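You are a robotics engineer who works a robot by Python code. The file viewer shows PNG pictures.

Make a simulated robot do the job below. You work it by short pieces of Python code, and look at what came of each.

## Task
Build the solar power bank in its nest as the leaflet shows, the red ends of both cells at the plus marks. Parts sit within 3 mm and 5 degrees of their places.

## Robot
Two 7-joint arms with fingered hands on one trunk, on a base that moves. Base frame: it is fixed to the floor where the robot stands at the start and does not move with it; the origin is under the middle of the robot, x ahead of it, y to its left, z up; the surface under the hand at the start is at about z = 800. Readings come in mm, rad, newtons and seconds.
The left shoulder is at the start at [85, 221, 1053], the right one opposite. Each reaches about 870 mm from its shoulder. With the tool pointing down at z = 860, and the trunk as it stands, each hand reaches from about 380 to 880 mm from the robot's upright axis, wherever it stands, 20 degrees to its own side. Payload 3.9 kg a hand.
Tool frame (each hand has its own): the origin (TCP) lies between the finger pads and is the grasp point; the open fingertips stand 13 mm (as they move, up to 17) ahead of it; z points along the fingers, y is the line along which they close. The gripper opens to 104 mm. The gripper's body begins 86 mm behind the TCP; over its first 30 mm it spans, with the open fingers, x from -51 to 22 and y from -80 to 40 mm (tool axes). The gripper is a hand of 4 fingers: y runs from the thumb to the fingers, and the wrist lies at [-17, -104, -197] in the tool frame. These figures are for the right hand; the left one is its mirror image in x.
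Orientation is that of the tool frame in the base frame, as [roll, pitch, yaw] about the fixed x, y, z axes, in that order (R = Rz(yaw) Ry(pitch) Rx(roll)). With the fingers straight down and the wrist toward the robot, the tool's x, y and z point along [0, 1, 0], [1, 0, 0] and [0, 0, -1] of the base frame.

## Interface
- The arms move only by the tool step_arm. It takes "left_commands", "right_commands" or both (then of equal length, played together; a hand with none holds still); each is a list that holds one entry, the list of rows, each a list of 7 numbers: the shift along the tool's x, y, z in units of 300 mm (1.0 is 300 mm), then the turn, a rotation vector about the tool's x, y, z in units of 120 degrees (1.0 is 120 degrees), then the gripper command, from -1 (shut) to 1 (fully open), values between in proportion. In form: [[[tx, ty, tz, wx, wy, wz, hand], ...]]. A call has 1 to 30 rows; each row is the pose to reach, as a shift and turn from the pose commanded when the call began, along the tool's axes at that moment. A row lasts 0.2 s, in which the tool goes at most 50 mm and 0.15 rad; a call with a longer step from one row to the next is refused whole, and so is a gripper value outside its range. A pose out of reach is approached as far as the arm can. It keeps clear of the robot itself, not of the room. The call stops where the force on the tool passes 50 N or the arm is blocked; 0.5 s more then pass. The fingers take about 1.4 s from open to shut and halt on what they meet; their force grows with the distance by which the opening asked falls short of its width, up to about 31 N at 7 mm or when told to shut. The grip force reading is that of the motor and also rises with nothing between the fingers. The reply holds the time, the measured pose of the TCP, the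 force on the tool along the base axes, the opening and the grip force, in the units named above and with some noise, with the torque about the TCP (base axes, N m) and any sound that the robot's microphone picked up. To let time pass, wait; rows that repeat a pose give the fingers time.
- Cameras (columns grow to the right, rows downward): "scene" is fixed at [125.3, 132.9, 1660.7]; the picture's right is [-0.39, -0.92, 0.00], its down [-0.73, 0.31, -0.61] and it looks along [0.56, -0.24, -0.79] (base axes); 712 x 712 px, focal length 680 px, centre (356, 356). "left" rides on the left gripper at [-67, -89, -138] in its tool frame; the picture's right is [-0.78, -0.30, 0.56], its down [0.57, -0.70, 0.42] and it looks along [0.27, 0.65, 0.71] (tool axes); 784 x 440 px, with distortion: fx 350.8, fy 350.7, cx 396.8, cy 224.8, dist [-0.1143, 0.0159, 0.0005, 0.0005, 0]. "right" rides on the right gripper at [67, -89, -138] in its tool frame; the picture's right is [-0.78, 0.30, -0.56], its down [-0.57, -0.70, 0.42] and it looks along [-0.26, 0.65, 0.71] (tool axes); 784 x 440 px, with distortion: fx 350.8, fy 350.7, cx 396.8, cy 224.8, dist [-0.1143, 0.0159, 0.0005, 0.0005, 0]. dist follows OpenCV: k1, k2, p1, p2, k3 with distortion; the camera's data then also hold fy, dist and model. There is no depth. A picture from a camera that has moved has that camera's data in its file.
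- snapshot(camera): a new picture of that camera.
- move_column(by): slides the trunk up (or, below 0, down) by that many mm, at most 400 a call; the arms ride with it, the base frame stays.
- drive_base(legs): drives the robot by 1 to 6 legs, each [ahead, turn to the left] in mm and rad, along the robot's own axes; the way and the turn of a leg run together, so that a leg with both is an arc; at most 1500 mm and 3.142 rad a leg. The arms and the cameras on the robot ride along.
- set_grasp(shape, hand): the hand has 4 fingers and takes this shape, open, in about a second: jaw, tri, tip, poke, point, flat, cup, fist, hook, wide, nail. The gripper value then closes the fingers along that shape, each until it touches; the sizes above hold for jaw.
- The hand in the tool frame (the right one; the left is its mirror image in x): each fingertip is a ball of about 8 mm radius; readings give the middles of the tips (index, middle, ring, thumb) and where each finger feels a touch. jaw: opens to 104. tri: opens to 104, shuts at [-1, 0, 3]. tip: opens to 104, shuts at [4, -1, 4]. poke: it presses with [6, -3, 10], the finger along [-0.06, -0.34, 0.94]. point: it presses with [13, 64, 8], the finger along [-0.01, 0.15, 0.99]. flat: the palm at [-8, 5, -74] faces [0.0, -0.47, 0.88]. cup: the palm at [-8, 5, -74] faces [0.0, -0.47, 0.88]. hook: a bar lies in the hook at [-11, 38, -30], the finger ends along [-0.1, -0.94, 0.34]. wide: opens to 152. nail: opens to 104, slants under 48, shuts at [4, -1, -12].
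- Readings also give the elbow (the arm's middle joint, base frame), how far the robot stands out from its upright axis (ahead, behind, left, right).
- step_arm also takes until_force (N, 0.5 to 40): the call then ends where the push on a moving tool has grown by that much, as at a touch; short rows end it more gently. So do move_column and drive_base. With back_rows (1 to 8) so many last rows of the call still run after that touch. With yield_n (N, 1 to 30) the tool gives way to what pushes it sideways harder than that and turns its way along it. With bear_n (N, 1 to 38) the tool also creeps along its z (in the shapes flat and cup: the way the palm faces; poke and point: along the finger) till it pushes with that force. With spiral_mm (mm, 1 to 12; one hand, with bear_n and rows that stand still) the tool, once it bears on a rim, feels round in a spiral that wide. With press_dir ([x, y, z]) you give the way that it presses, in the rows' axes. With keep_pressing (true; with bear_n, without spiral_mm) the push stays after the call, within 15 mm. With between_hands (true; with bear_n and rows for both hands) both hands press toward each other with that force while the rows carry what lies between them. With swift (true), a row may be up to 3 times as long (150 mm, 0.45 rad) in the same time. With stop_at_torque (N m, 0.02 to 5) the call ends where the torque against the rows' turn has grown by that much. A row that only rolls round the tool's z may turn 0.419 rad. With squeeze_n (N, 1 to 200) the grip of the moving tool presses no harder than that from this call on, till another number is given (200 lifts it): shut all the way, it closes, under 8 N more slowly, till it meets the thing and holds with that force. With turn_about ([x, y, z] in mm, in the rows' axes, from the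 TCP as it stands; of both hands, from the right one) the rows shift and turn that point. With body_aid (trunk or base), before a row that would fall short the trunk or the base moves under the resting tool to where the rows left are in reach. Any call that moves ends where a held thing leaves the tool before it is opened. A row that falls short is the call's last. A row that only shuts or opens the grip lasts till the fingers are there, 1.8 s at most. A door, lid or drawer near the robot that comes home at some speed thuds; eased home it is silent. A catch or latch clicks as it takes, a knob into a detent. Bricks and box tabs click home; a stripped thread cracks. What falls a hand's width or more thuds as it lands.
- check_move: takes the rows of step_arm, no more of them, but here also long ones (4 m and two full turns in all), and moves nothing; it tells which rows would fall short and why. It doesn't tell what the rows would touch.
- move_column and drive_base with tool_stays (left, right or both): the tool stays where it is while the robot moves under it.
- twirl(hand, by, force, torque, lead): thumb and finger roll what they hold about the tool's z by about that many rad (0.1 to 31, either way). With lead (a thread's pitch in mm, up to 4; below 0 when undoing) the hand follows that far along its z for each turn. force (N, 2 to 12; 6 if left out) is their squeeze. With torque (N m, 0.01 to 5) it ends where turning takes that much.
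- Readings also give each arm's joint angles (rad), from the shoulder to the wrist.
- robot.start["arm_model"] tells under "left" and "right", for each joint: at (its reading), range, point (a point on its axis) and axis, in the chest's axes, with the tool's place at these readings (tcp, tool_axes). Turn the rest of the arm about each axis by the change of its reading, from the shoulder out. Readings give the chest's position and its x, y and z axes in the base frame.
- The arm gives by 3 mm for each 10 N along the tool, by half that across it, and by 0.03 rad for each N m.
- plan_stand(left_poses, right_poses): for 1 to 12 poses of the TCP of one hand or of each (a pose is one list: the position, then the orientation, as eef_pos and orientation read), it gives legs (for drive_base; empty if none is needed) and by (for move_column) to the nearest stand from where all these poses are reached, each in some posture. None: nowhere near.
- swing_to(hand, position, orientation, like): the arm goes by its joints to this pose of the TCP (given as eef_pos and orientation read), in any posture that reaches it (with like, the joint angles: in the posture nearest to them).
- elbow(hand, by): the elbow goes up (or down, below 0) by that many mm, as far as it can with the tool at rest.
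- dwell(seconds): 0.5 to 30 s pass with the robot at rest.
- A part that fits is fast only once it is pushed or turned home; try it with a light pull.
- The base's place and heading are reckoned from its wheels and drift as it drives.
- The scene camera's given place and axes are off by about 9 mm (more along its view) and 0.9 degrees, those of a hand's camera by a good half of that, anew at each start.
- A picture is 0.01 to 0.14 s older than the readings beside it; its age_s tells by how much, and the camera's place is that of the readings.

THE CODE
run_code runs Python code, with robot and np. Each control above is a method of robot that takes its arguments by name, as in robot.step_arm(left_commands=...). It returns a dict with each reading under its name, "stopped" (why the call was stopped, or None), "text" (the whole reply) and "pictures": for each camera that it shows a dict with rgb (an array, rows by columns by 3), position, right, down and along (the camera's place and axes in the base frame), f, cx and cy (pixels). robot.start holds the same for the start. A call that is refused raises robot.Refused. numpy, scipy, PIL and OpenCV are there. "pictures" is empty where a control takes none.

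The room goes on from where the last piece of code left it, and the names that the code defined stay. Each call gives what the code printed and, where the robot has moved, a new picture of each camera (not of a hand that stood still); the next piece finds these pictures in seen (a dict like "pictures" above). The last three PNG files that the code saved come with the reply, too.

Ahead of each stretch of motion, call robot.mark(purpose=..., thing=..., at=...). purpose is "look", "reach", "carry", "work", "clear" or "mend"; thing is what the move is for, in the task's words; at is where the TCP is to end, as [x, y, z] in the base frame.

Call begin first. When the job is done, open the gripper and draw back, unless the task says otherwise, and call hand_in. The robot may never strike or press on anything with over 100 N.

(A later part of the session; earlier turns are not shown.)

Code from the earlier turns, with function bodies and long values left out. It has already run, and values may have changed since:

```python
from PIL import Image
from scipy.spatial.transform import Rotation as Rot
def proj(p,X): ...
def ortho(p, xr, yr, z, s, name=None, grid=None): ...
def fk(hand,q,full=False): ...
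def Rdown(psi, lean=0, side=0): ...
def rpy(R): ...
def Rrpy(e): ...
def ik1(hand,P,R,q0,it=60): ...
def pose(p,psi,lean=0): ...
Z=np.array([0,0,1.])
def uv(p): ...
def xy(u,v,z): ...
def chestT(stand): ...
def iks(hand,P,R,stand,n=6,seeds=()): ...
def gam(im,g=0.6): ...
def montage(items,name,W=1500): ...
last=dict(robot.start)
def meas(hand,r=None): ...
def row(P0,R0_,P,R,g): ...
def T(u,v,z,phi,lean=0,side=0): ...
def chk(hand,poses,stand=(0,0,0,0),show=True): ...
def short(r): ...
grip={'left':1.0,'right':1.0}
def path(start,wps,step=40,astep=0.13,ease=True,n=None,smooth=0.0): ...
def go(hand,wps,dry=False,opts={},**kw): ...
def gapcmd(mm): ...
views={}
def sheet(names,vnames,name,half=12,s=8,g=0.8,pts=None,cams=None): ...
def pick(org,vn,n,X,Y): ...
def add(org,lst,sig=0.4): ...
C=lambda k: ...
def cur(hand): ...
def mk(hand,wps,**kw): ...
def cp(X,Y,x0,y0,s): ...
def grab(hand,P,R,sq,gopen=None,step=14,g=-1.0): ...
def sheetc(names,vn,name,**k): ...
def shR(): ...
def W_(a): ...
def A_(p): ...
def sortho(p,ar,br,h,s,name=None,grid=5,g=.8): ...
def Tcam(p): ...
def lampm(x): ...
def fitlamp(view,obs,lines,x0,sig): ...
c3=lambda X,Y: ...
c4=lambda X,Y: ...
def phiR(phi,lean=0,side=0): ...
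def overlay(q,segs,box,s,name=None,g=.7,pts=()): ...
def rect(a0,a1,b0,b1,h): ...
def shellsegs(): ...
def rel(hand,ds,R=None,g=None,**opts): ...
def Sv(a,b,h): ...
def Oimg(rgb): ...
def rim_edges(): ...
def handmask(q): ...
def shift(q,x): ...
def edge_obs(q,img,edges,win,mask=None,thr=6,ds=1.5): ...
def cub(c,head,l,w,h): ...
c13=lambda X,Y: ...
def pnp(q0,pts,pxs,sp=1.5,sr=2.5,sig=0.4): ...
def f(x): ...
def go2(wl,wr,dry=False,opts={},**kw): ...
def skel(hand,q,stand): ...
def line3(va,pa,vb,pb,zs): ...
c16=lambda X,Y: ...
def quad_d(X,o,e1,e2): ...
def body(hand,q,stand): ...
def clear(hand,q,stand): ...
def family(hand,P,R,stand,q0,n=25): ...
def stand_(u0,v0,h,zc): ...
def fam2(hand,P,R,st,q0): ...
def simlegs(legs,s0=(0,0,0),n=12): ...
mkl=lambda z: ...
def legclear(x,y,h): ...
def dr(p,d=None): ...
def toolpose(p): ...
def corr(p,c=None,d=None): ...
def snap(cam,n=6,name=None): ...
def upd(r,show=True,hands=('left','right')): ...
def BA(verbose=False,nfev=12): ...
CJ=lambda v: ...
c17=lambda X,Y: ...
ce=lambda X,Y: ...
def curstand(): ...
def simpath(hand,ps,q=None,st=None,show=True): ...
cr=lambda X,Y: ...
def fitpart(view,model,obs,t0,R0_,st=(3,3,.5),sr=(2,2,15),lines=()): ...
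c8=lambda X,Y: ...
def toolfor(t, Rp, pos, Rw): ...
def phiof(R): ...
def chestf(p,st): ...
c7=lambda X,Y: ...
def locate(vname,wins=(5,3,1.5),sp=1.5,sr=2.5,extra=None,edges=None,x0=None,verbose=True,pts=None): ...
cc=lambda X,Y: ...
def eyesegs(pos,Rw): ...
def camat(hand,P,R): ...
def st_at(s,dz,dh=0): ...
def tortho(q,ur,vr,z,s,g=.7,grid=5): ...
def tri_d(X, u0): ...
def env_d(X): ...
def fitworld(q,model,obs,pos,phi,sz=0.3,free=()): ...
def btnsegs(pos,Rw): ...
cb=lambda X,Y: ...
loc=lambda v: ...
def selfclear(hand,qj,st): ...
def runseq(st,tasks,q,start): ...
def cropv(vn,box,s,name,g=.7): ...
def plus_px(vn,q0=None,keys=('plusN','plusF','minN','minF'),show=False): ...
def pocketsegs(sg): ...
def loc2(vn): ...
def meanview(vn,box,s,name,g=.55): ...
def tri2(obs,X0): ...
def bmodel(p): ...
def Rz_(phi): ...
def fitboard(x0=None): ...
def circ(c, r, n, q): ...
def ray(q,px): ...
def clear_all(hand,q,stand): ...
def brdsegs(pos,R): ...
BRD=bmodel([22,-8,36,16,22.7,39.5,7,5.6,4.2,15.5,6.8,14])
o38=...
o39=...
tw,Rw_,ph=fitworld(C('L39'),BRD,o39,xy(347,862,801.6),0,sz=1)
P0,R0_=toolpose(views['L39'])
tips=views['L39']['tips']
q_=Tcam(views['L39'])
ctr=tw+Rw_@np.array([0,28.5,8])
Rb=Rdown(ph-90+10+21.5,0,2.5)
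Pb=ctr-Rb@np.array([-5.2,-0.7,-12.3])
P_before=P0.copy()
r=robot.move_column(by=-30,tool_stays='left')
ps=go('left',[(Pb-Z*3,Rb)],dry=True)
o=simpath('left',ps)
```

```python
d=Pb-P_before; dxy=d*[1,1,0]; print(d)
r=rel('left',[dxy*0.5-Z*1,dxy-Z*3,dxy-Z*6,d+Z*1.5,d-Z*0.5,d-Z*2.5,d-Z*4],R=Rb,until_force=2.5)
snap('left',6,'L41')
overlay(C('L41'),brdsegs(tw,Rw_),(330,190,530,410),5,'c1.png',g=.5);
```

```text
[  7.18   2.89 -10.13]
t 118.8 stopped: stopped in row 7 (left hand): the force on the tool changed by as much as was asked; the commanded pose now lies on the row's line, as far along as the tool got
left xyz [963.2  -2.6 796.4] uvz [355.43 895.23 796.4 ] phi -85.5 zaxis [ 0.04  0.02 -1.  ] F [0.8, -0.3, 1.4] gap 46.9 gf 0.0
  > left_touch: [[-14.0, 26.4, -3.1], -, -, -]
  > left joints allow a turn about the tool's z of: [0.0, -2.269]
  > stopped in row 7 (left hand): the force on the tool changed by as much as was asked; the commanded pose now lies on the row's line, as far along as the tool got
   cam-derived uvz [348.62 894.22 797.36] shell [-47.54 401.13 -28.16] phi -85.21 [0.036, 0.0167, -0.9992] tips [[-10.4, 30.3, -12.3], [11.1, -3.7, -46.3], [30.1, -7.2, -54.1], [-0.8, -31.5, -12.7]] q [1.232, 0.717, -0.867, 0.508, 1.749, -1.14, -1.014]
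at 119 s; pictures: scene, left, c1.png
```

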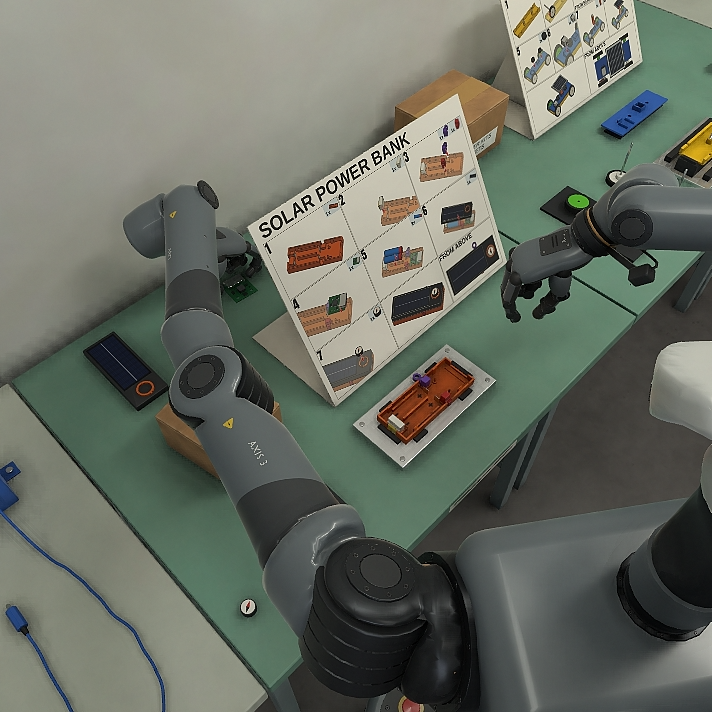

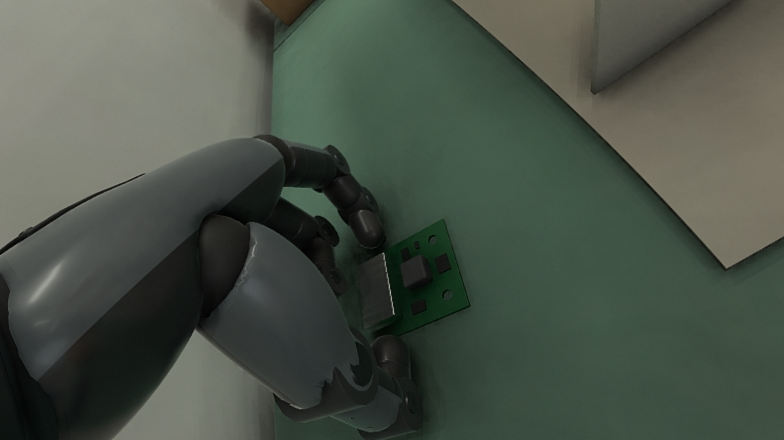

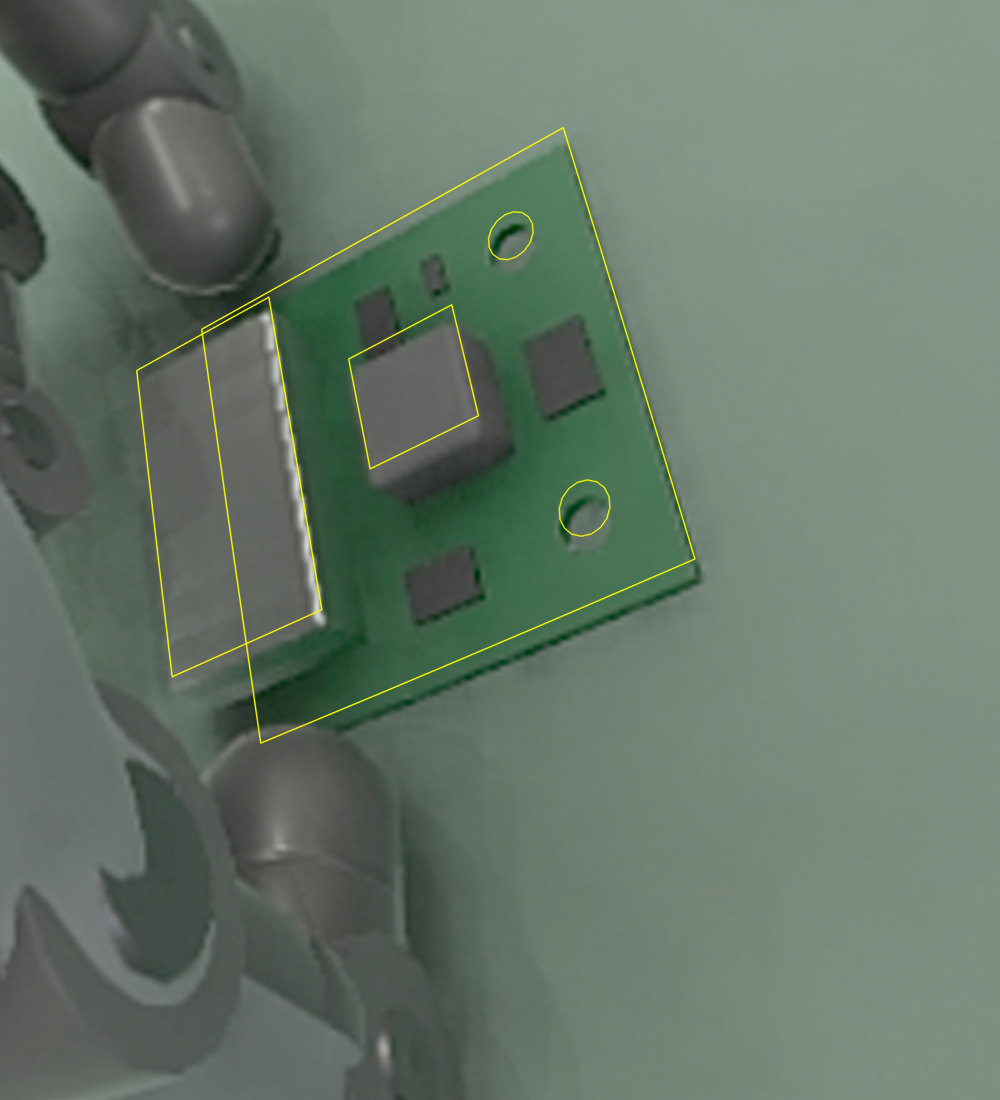

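```python
o41={k:np.array(cp(*p,330,190,5)) for k,p in dict(bNL=(699,576),bNR=(569,142),hNL=(327,623),hNR=(271,310),hFR=(138,381),hFL=(175,690),oL=(585,522),oR=(513,249)).items()}
tw,Rw_,ph=fitworld(C('L41'),BRD,o41,xy(347,862,801.6),0,sz=1)
P0,R0_=toolpose(views['L41']); tips=views['L41']['tips']; tl=[(Rw_.T@(P0+R0_@t-tw)).round(1) for t in tips[[0,3]]]; print(tl)
assert abs(tl[0][0]+tl[1][0])<5 and 25<tl[0][1]<32.5 and 25<tl[1][1]<32.5
g=grip['left']; z=np.zeros(3)
r=rel('left',[z]*6,g=[g,g,g,g,-1,-1],squeeze_n=5,bear_n=3)
snap('left',6,'L42')
overlay(C('L42'),brdsegs(tw,Rw_),(330,190,530,410),5,'c1.png',g=.5);
```

```text
pos [346.92 860.87 800.51] phi -5.0 res [-0.3 -0.2 -0.8 -0.7 -1.   0.4  0.3 -0.3  0.5  0.3 -0.2  0.   1.   0.5  0.4 -0.2 -1.1]
[array([30.5, 27.9,  8.8]), array([-32. ,  26.7,   9.5])]
t 121.1 stopped: None
left xyz [964.4  -3.1 796.4] uvz [356.34 896.16 796.4 ] phi -85.5 zaxis [ 0.04  0.02 -1.  ] F [-0.2, -0.9, 1.8] gap 37.6 gf 4.9
  > left_mean force: [0.31, -0.52, 2.65]
  > left_touch: [[-6.8, 20.7, -5.4], -, -, [-2.3, -23.7, -5.2]]
  > right_mean force: [0.03, 0.02, -0.04]
  > left joints allow a turn about the tool's z of: [0.0, -2.269]
   cam-derived uvz [349.87 895.03 797.25] shell [-46.28 401.95 -28.28] phi -85.30 [0.0352, 0.0172, -0.9992] tips [[-10.3, 24.7, -11.4], [11.5, -2.7, -51.8], [29.9, -6.2, -60.4], [0.2, -27.9, -12.4]] q [1.232, 0.716, -0.867, 0.508, 1.749, -1.14, -1.014]
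at 121 s; pictures: scene, left, c1.png
```

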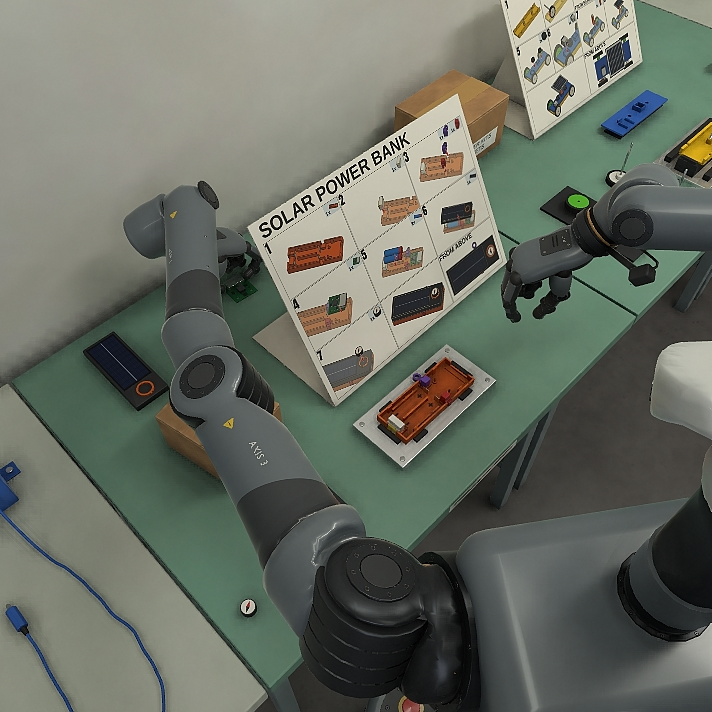

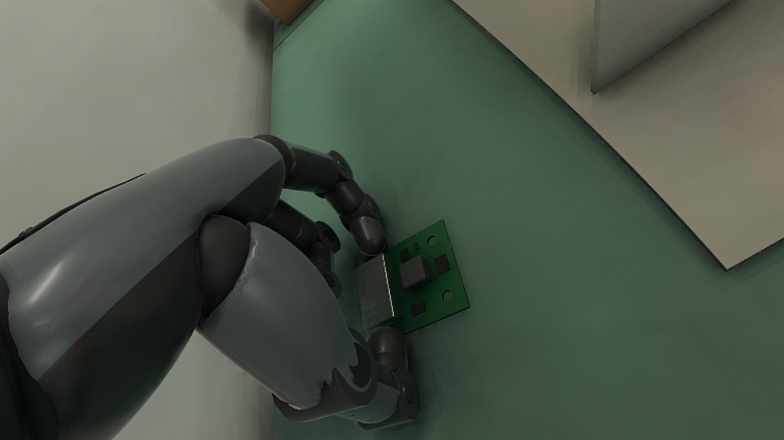

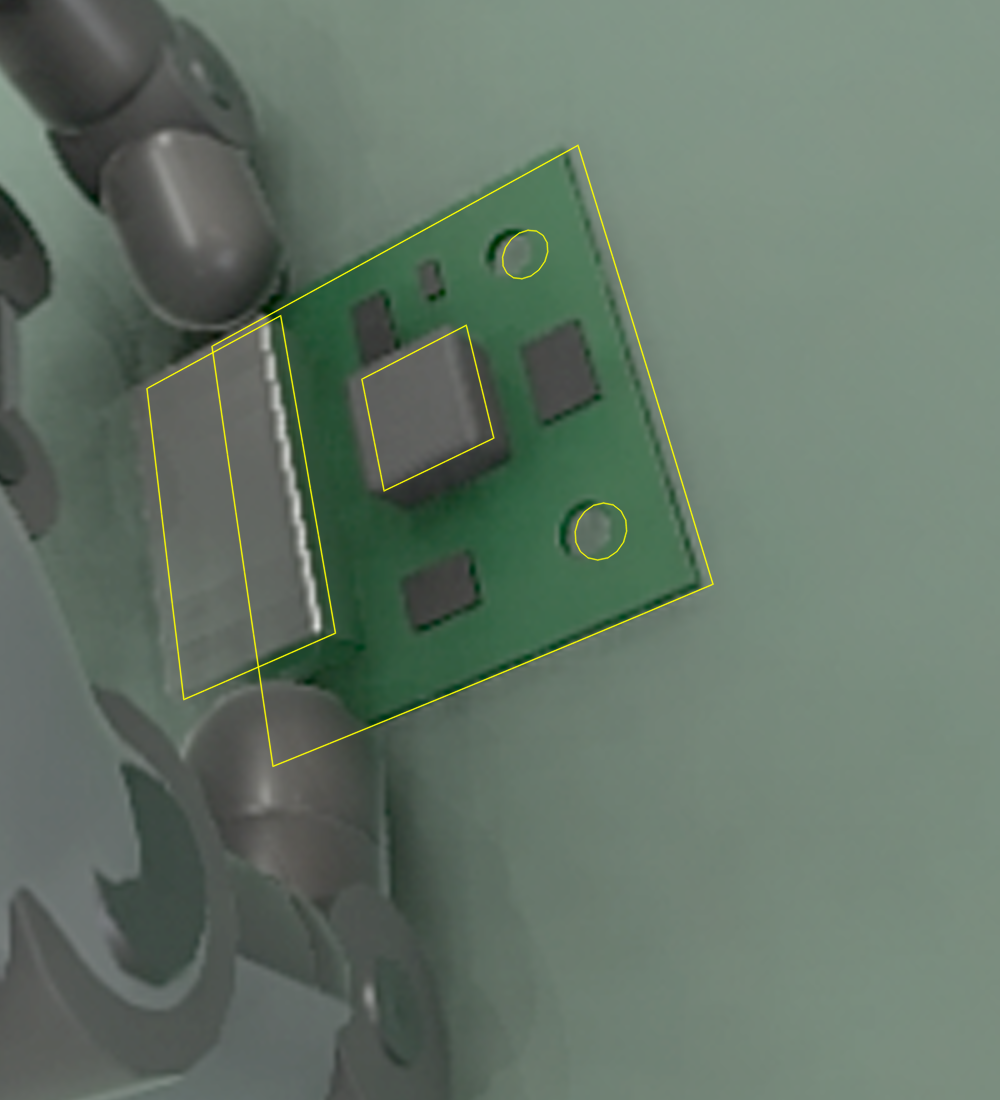

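```python
robot.mark(purpose='carry',thing='circuit board',at=list(map(float,W_((63,0,-5)))))
r=rel('left',[Z*4,Z*11,Z*18,Z*22])
snap('left',6,'L43')
a=cropv('L42',(340,205,490,355),6,None,g=.5); b=cropv('L43',(340,205,490,355),6,None,g=.5); Image.fromarray(np.hstack([a,b])).save('c1.png')
```

```text
t 122.4 stopped: None
left xyz [965.   -2.7 816. ] uvz [356.19 896.86 816.  ] phi -85.4 zaxis [ 0.03  0.02 -1.  ] F [-0.5, 0.6, 0.0] gap 37.7 gf 4.8
  > left_touch: [[-3.7, 22.8, -4.9], -, -, [-3.1, -23.1, -5.3]]
  > left joints allow a turn about the tool's z of: [0.0, -2.269]
   cam-derived uvz [348.61 894.83 817.76] shell [-47.54 401.75  -7.76] phi -85.21 [0.0335, 0.0198, -0.9992] tips [[-10.3, 24.7, -11.4], [11.7, -3.6, -55.5], [29.9, -6.2, -61.6], [0.2, -27.9, -12.4]] q [1.234, 0.759, -0.867, 0.583, 1.738, -1.157, -0.96]
at 122 s; pictures: scene, left, c1.png
```

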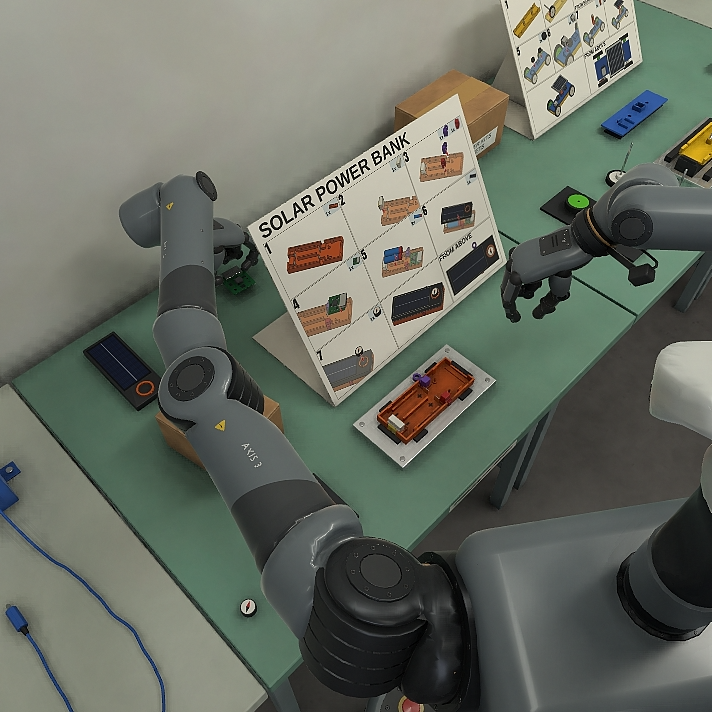

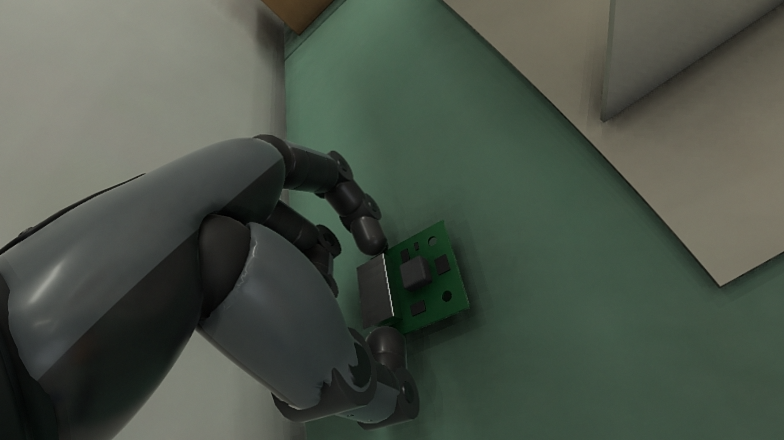

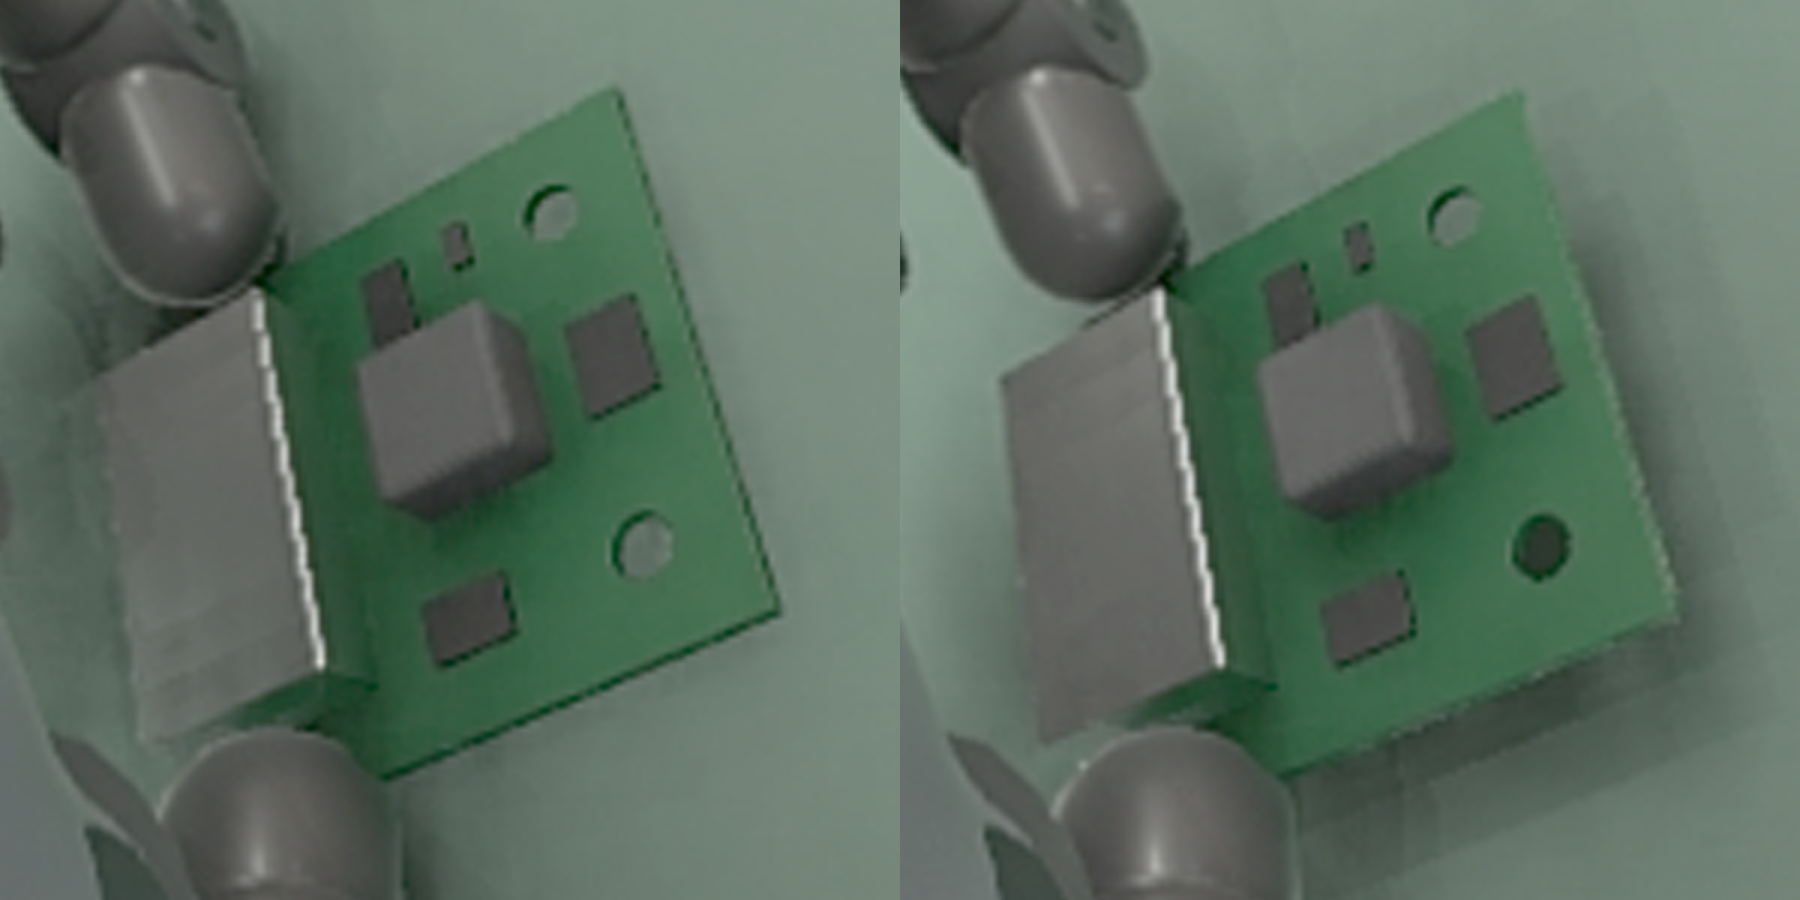

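```python
o42={k:np.array(cp(*p,340,205,6)) for k,p in dict(bNL=(778,608),bNR=(619,85),hNL=(325,672),hNR=(259,284),hFR=(100,375),hFL=(140,742),oL=(642,546),oR=(550,212)).items()}
o43={k:np.array(cp(*p,340,205,6)) for k,p in dict(bNL=(778,611),bNR=(621,88),hNL=(326,672),hNR=(261,286),hFR=(100,377),hFL=(140,744),oL=(642,547),oR=(553,215)).items()}
tw,Rw_,ph=fitworld(C('L42'),BRD,o42,xy(347,862,801.3),-5,sz=0.5)
P,R=toolpose(views['L42']); tD=R.T@(tw-P); RD=R.T@Rw_; print(tD)
tD,RD=fitpart('L43',BRD,o43,tD,RD,st=(1,1,.6),sr=(1.5,1,2)); print(RD.round(3))
def Rboard(pitch): return shR()@Rot.from_euler('y',-pitch,degrees=True).as_matrix()@Rot.from_euler('z',-90,degrees=True).as_matrix()
Rp=Rboard(11); print((shR().T@Rp).round(2))
Pd,Rd=toolfor(tD,RD,W_((35.1,0,-4.5)),Rp); print(A_(Pd),phiof(Rd),shR().T@Rd[:,2])
st=curstand(); q0=np.array(last['left_joint angles'])
for up in (0,40,80,110):
    st2=(st[0],st[1],st[2],st[3]+up)
    P0,R0_=cur('left'); print('up',up,clear_all('left',q0,st2))
    wps=[T(300,880,max(870,830+up),-84,0,3),T(228,850,max(925,840+up),-84),T(168,720,975,-92),T(228,570,965,-120),(xy(400,500,900),phiR(-160,0,8)),(Pd+Z*30,Rd),(Pd,Rd)]
    ps=path((P0+Z*up,R0_,-1),[(w[0],w[1],-1) for w in wps],smooth=0.5); o=simpath('left',ps,st=st2); print(len(ps),min(round(selfclear('left',oo[2],st2)) for oo in o),np.array([oo[2] for oo in o]).max(0).round(2),np.array([oo[2] for oo in o]).min(0).round(2))
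print([j['range'] for j in robot.start['arm_model']['left']['joints']] if 'joints' in robot.start['arm_model']['left'] else robot.start['arm_model']['left'].keys())
```

```text
pos [347.25 861.75 801.39] phi -5.1 res [-0.8  0.5 -0.6 -1.  -0.5 -1.5  0.4  0.7  0.1 -0.5  0.7  1.6 -0.1 -0.1  1.   0.3  0.2]
[-32.75  -5.42  -5.43]
L43 t [-32.7   -5.5   -5.16] drot deg [0.6  0.3  0.11] res [-0.2  0.2 -0.6 -0.7 -0.7 -1.2  0.1  0.6 -0.  -0.8  0.3  1.2  0.4  0.3  0.6  0.3  0.1 -0.1  0.4  0.4  0.3  0.1]
[[-0.17  0.98  0.03]
 [ 0.98  0.17  0.  ]
 [-0.    0.03 -1.  ]]
[[ 0.    0.98 -0.19]
 [-1.    0.   -0.  ]
 [ 0.    0.19  0.98]]
[68.59  0.14 -2.3 ] -170.43297625247413 [ 0.22  0.   -0.98]
up 0 {'leaflet': (29, 'fore'), 'strut': (114, 'fing'), 'box': (77, 'elbow'), 'wall': (19, 'wrist')}
left min clear (23, 'wall', 'wrist') end (28, 'leaflet', 'wrist') maxerr 0.2 q_end [ 1.03  0.81 -0.9   1.8   1.91 -1.36 -1.35]
22 106 [ 1.18  1.94 -0.52  2.21  2.49 -1.15 -0.68] [ 0.75  0.81 -0.9   0.77  1.75 -1.39 -1.35]
up 40 {'leaflet': (28, 'fore'), 'strut': (126, 'fing'), 'box': (117, 'elbow'), 'wall': (19, 'wrist')}
left min clear (25, 'wall', 'wrist') end (28, 'leaflet', 'wrist') maxerr 0.3 q_end [ 0.97  0.77 -0.93  1.77  1.85 -1.33 -1.4 ]
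21 104 [ 1.15  1.92 -0.53  2.24  2.44 -1.06 -0.71] [ 0.66  0.77 -0.93  0.81  1.75 -1.35 -1.4 ]
up 80 {'leaflet': (46, 'fore'), 'strut': (135, 'cam'), 'box': (157, 'elbow'), 'wall': (19, 'wrist')}
left min clear (25, 'wall', 'wrist') end (28, 'leaflet', 'wrist') maxerr 0.3 q_end [ 0.92  0.74 -0.97  1.72  1.79 -1.29 -1.45]
21 101 [ 1.16  1.89 -0.56  2.25  2.37 -0.98 -0.74] [ 0.58  0.74 -0.97  0.81  1.75 -1.32 -1.45]
up 110 {'leaflet': (56, 'cam'), 'strut': (143, 'cam'), 'box': (187, 'elbow'), 'wall': (19, 'wrist')}
left min clear (25, 'wall', 'wrist') end (28, 'leaflet', 'wrist') maxerr 0.3 q_end [ 0.89  0.71 -0.99  1.67  1.76 -1.27 -1.49]
21 98 [ 1.16  1.85 -0.59  2.25  2.31 -0.93 -0.75] [ 0.54  0.71 -0.99  0.8   1.75 -1.29 -1.49]
dict_keys(['at', 'range', 'point', 'axis', 'slides', 'tcp', 'tool_axes'])
at 122 s; pictures: none, as the robot has not moved
```

```python
print(robot.start['arm_model']['left']['range'])
r=robot.move_column(by=80); upd(r,hands=('left',))
P0,R0_=cur('left')
Ph=Pd+Z*16
wps=[T(290,878,910,-84,0,3),T(222,845,935,-85),T(168,720,975,-92),T(228,570,965,-120),(xy(400,500,900),phiR(-160,0,8)),(Pd+Z*36,Rd),(Ph,Rd)]
ps=go('left',wps,dry=True,smooth=0.5,step=34); o=simpath('left',ps)
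for p,oo in zip(ps,o): print(uv(p[0]).round(0),round(phiof(p[1])),oo[0],oo[1],oo[2].round(2),round(selfclear('left',oo[2],curstand())))
print(uv(cur('right')[0]))
```

```text
[[-1.15192, 2.96706], [-0.40143, 2.56563], [-2.56563, 2.56563], [0.03491, 2.51327], [-2.86234, 2.86234], [-2.00713, 2.00713], [-3.00197, 3.00197]]
t 124.0 stopped: None
left xyz [964.5  -1.9 895.7] uvz [355.26 896.69 895.7 ] phi -85.4 zaxis [ 0.04  0.02 -1.  ] F [-0.9, 0.0, 0.3] gap 37.7 gf 5.2
  > left_touch: [[-4.1, 21.6, -5.5], -, -, [-2.5, -22.9, -5.2]]
   cam-derived uvz [350.07 895.21 896.34] shell [-46.08 402.13  70.81] phi -85.20 [0.037, 0.0218, -0.9991] tips [[-10.3, 24.7, -11.4], [11.7, -3.6, -55.5], [29.9, -6.2, -61.6], [0.2, -27.9, -12.4]] q [1.227, 0.768, -0.869, 0.602, 1.74, -1.152, -0.951]
23 rows; every row is in reach
left min clear (24, 'wall', 'wrist') end (36, 'leaflet', 'wrist') maxerr 0.2 q_end [ 0.94  0.75 -0.95  1.74  1.81 -1.31 -1.43]
[336. 891. 900.] -85 (24, 'wall', 'wrist') 0.1 [ 1.16  0.87 -0.87  0.78  1.75 -1.13 -0.88] 109
[309. 883. 906.] -84 (32, 'wall', 'wrist') 0.2 [ 1.08  1.   -0.86  0.98  1.77 -1.11 -0.81] 120
[278. 872. 915.] -84 (42, 'wall', 'wrist') 0.1 [ 1.01  1.12 -0.83  1.13  1.8  -1.11 -0.78] 130
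[250. 858. 925.] -85 (51, 'wall', 'wrist') 0.0 [ 0.95  1.23 -0.79  1.24  1.86 -1.13 -0.77] 137
[224. 840. 936.] -85 (64, 'wall', 'wrist') 0.0 [ 0.88  1.33 -0.76  1.35  1.93 -1.14 -0.77] 143
[208. 812. 946.] -87 (84, 'leaflet', 'palm') 0.0 [ 0.8   1.45 -0.72  1.5   1.99 -1.11 -0.76] 150
[195. 782. 955.] -89 (69, 'leaflet', 'fing') 0.0 [ 0.73  1.57 -0.68  1.64  2.07 -1.08 -0.76] 154
[182. 753. 965.] -90 (66, 'leaflet', 'fing') 0.0 [ 0.66  1.7  -0.65  1.77  2.17 -1.03 -0.78] 156
[173. 721. 972.] -93 (72, 'leaflet', 'fing') 0.0 [ 0.6   1.82 -0.62  1.88  2.28 -0.99 -0.84] 156
[181. 689. 973.] -98 (59, 'leaflet', 'fing') 0.0 [ 0.59  1.87 -0.61  1.97  2.34 -0.98 -0.9 ] 155
[193. 658. 971.] -104 (51, 'leaflet', 'fing') 0.0 [ 0.59  1.89 -0.6   2.05  2.36 -0.98 -0.94] 154
[205. 626. 969.] -110 (58, 'leaflet', 'fing') 0.0 [ 0.59  1.89 -0.59  2.13  2.37 -0.98 -0.96] 154
[218. 595. 967.] -115 (77, 'leaflet', 'fing') 0.0 [ 0.6   1.88 -0.57  2.2   2.37 -0.99 -0.98] 154
[237. 569. 961.] -122 (88, 'box', 'thumb') 0.0 [ 0.62  1.8  -0.57  2.25  2.31 -1.02 -0.97] 156
[266. 555. 951.] -129 (80, 'box', 'thumb') 0.0 [ 0.65  1.65 -0.58  2.25  2.19 -1.08 -0.95] 156
[295. 543. 940.] -136 (77, 'leaflet', 'thumb') 0.0 [ 0.71  1.49 -0.63  2.23  2.09 -1.14 -0.96] 153
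[325. 531. 928.] -143 (72, 'leaflet', 'thumb') 0.0 [ 0.76  1.35 -0.69  2.19  2.01 -1.19 -0.99] 146
[354. 519. 917.] -149 (70, 'leaflet', 'wrist') 0.0 [ 0.82  1.21 -0.75  2.14  1.94 -1.24 -1.04] 139
[384. 507. 906.] -156 (71, 'leaflet', 'wrist') 0.0 [ 0.87  1.09 -0.81  2.07  1.9  -1.28 -1.11] 130
[413. 499. 891.] -162 (67, 'leaflet', 'wrist') 0.0 [ 0.91  0.97 -0.87  1.98  1.86 -1.3  -1.2 ] 120
[442. 496. 874.] -167 (56, 'leaflet', 'wrist') 0.0 [ 0.94  0.86 -0.9   1.87  1.84 -1.32 -1.3 ] 111
[462. 494. 854.] -170 (44, 'leaflet', 'wrist') 0.0 [ 0.94  0.78 -0.94  1.78  1.83 -1.32 -1.39] 104
[466. 493. 839.] -170 (36, 'leaflet', 'wrist') 0.0 [ 0.94  0.75 -0.95  1.74  1.81 -1.31 -1.43] 102
[ 552.69  453.62 1000.83]
at 124 s; pictures: scene, right, left
```

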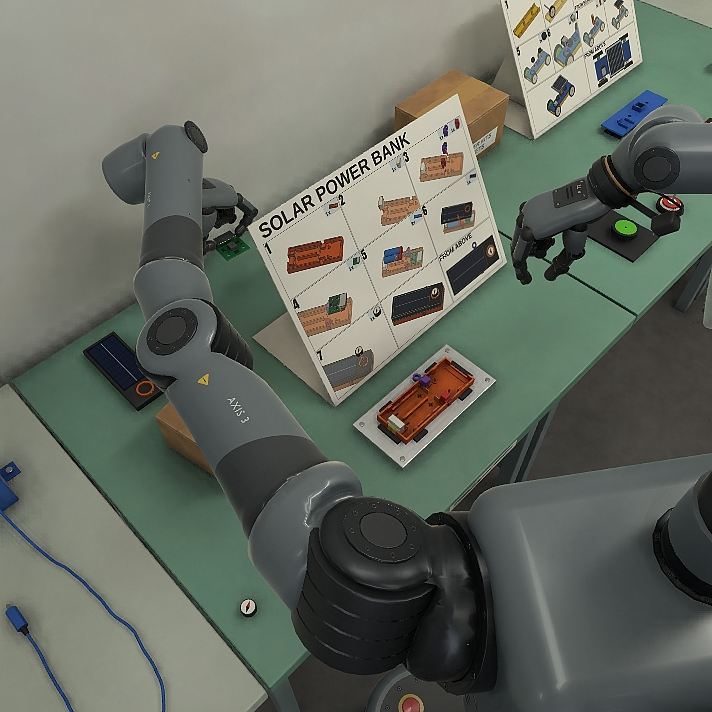

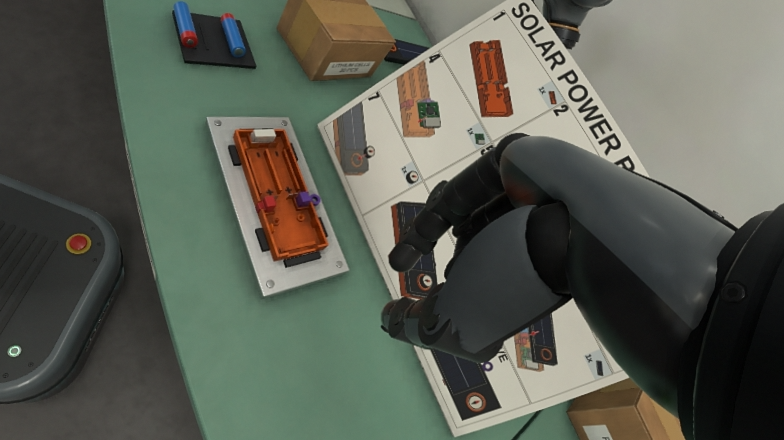

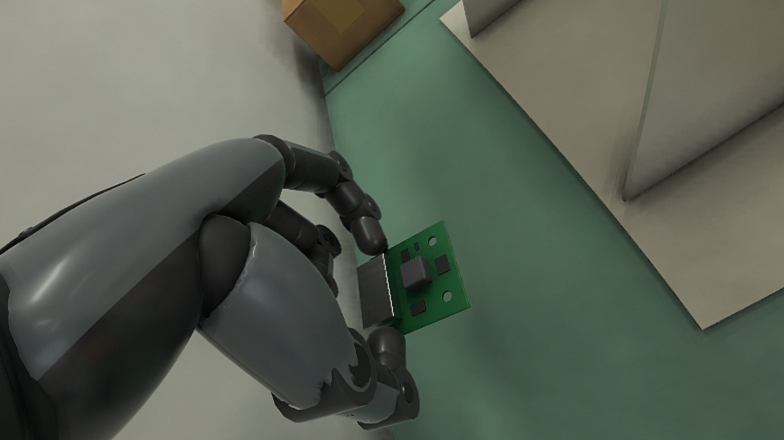

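```python
r=go('left',wps,smooth=0.5,step=34)
snap('left',6,'L44'); snap('right',6,'R21')
q=loc2('L44'); Pt,Rt=views['L44']['tooltrue']
MG=(255,0,255)
def pinsegs(): return [(MG,[W_((35.1,b,-8.7)),W_((35.1,b,-1.5))]) for b in (-14.2,13.8)]
overlay(q,shellsegs()+pinsegs()+brdsegs(Pt+Rt@tD,Rt@RD),(340,195,540,375),6,'c1.png',g=.6);
print(A_(Pt+Rt@tD),(shR().T@Rt@RD).round(3))
```

```text
t 129.1 stopped: None
left xyz [ 631.3 -255.1  837.1] uvz [468.72 493.88 837.1 ] phi -170.6 zaxis [ 0.08 -0.2  -0.98] F [0.1, -1.1, -0.1] gap 37.1 gf 4.9
  > left_touch: [[-4.4, 21.2, -5.0], -, -, [-0.3, -22.3, -5.2]]
  > left joints allow a turn about the tool's z of: [0.873, -3.316]
   cam-derived uvz [466.49 494.05 837.58] shell [69.47  0.71 12.06] phi -170.42 [0.0822, -0.2041, -0.9755] tips [[-10.3, 24.7, -11.4], [11.7, -3.6, -55.5], [29.9, -6.2, -61.6], [0.2, -27.9, -12.4]] q [0.946, 0.761, -0.963, 1.744, 1.822, -1.295, -1.433]
L44 n 274 rms px 0.32 ptres [-0.  -0.  -0.6 -1.1 -0.8 -0.  -0.8 -1. ] dx [-0.8   0.67  0.59  0.32  0.07  3.94] tool in shell [68.8   0.64 12.61] read [69.47  0.71 12.06]
[35.32  0.36 10.36] [[ 0.    0.98 -0.19]
 [-1.    0.   -0.  ]
 [ 0.    0.19  0.98]]
at 129 s; pictures: scene, left, c1.png
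```

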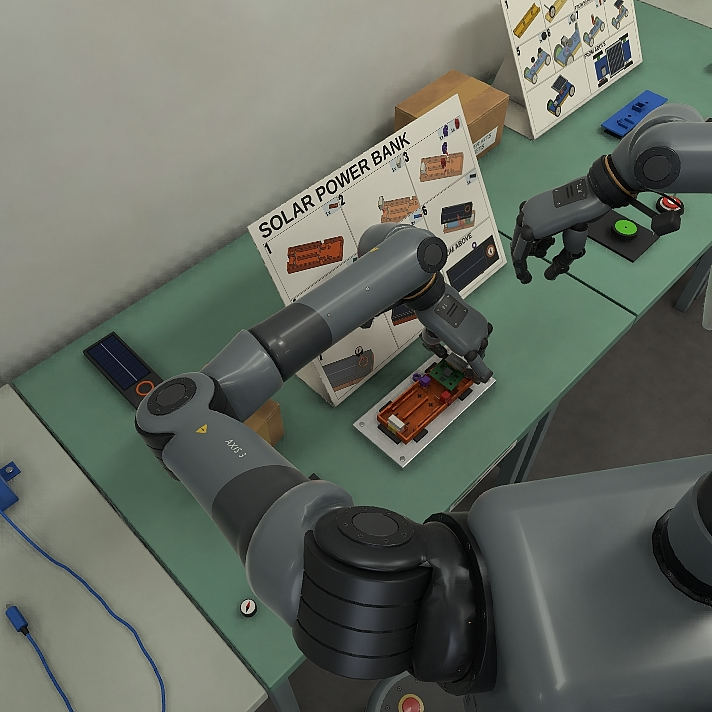

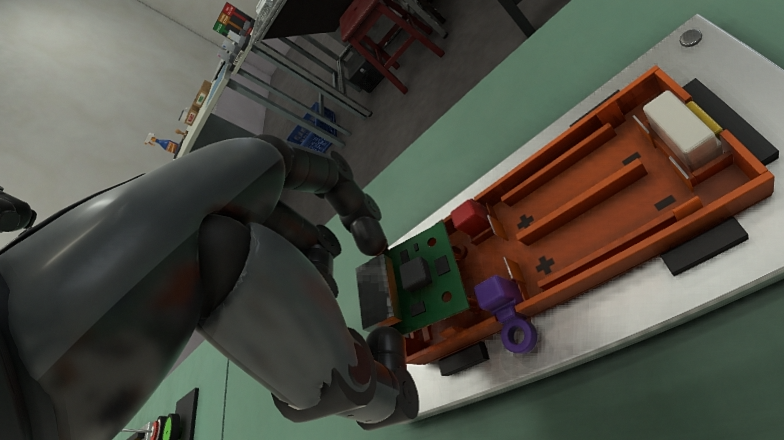

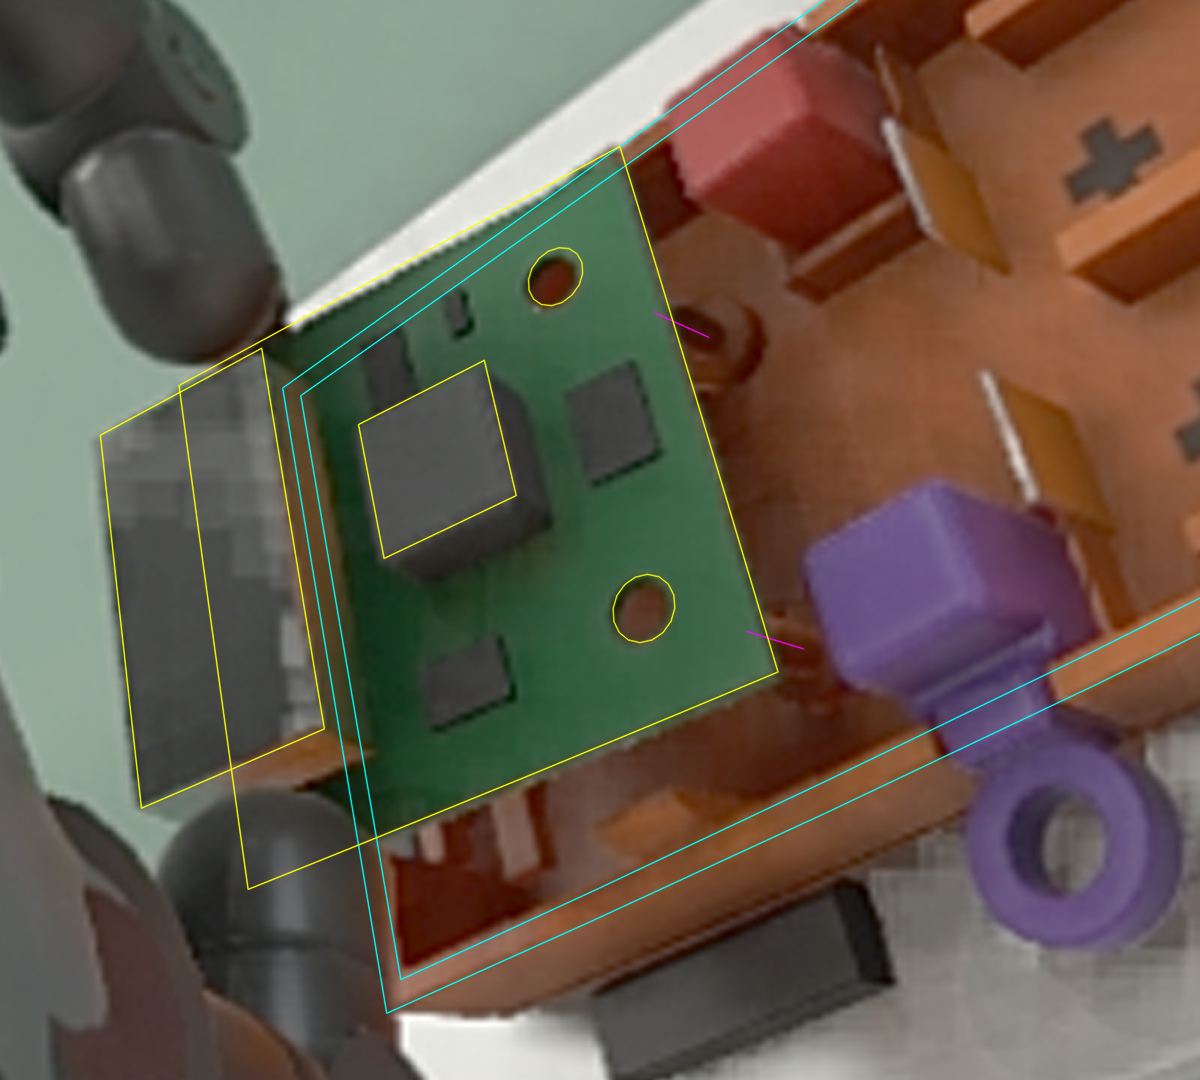

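```python
d=Sv(0.2,-0.4,0)
r=rel('left',[d*0.5-Z*3,d-Z*6.5,d-Z*8.3])
snap('left',6,'L45')
q=loc2('L45'); Pt,Rt=views['L45']['tooltrue']
overlay(q,shellsegs()+pinsegs()+brdsegs(Pt+Rt@tD,Rt@RD),(390,205,510,345),8,'c1.png',g=.55);
print(A_(Pt+Rt@tD),(shR().T@Rt@RD).round(3))
```

```text
t 129.9 stopped: None
left xyz [ 633.3 -254.   829.8] uvz [468.43 496.14 829.8 ] phi -170.6 zaxis [ 0.09 -0.21 -0.97] F [-1.2, 0.6, 0.2] gap 37.5 gf 4.4
  > left_touch: [[-3.6, 20.2, -5.1], -, -, [1.4, -22.5, -4.7]]
  > left joints allow a turn about the tool's z of: [0.873, -3.316]
   cam-derived uvz [465.35 495.26 829.68] shell [68.33  1.92  4.15] phi -170.29 [0.0844, -0.2058, -0.9749] tips [[-10.3, 24.7, -11.4], [10.8, -1.9, -54.9], [29.8, -5.7, -63.2], [-0.8, -28.0, -13.1]] q [0.939, 0.752, -0.97, 1.73, 1.813, -1.29, -1.445]
L45 n 289 rms px 0.30 ptres [ 0.1  0.1 -0.5 -1.2 -0.9  0.3 -0.9 -1.1] dx [-0.31 -1.02  1.52 -0.32 -0.43  2.53] tool in shell [69.4   1.57  5.7 ] read [68.33  1.92  4.15]
[35.93  1.26  3.34] [[ 0.01  0.98 -0.2 ]
 [-1.    0.01 -0.  ]
 [-0.    0.2   0.98]]
at 130 s; pictures: scene, left, c1.png
```

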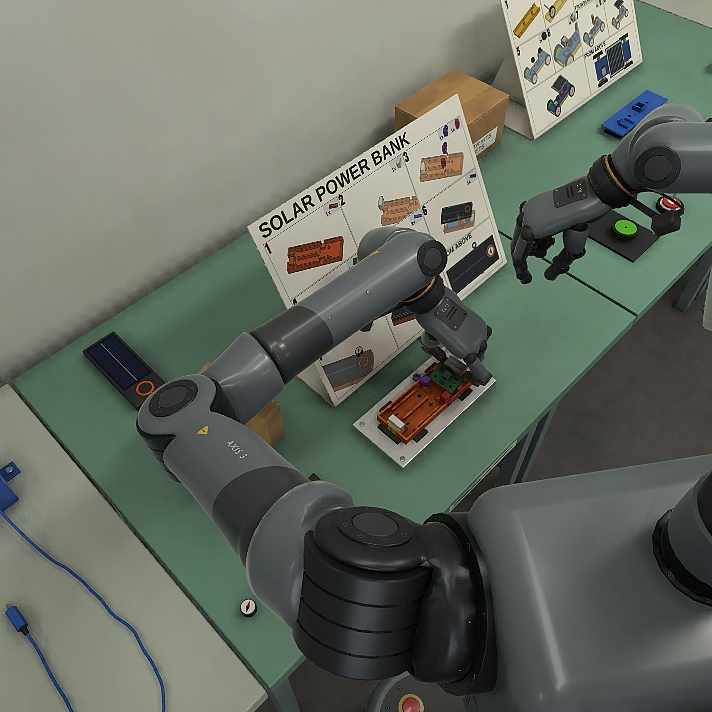

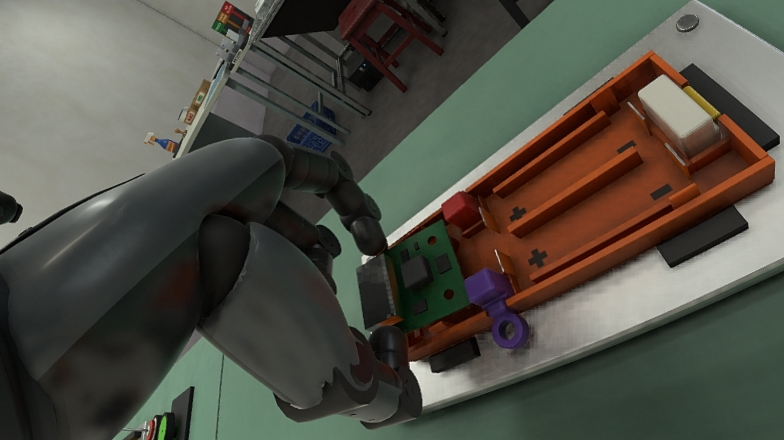

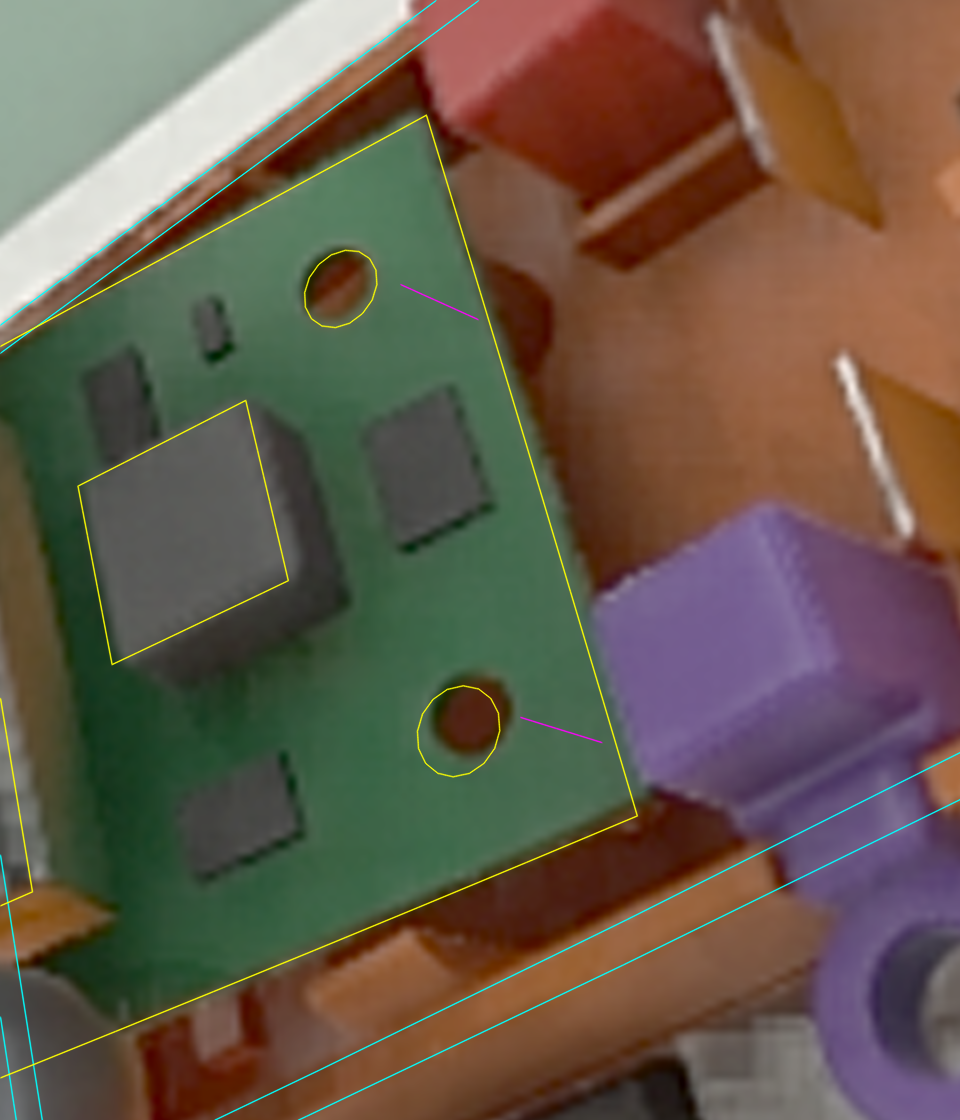

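```python
snap('left',6,'L46')
a=cropv('L44',(345,210,485,345),6,None,g=.5); b=cropv('L46',(345,210,485,345),6,None,g=.5); Image.fromarray(np.hstack([a,b])).save('c1.png')
qr=locate('R21'); snap('right',6,'R22'); qr=locate('R22'); c=proj(qr,W_((50,0,0)))[0]; x0,y0=int(c[0])-60,int(c[1])-60
overlay(qr,shellsegs()+pinsegs(),(x0,y0,x0+120,y0+120),8,'c2.png',g=.6);
```

```text
R21 n 214 rms px 0.53 ptres [] dx [ 0.84 -1.19  0.25 -0.99 -0.89  1.09] tool in shell [156.86 -40.42 175.24] read [155.4  -40.81 174.94]
R22 n 205 rms px 0.52 ptres [] dx [ 0.66 -0.71 -0.07 -1.02 -0.85  0.52] tool in shell [156.5  -40.45 174.8 ] read [155.48 -40.85 174.84]
at 130 s; pictures: c1.png, c2.png
```

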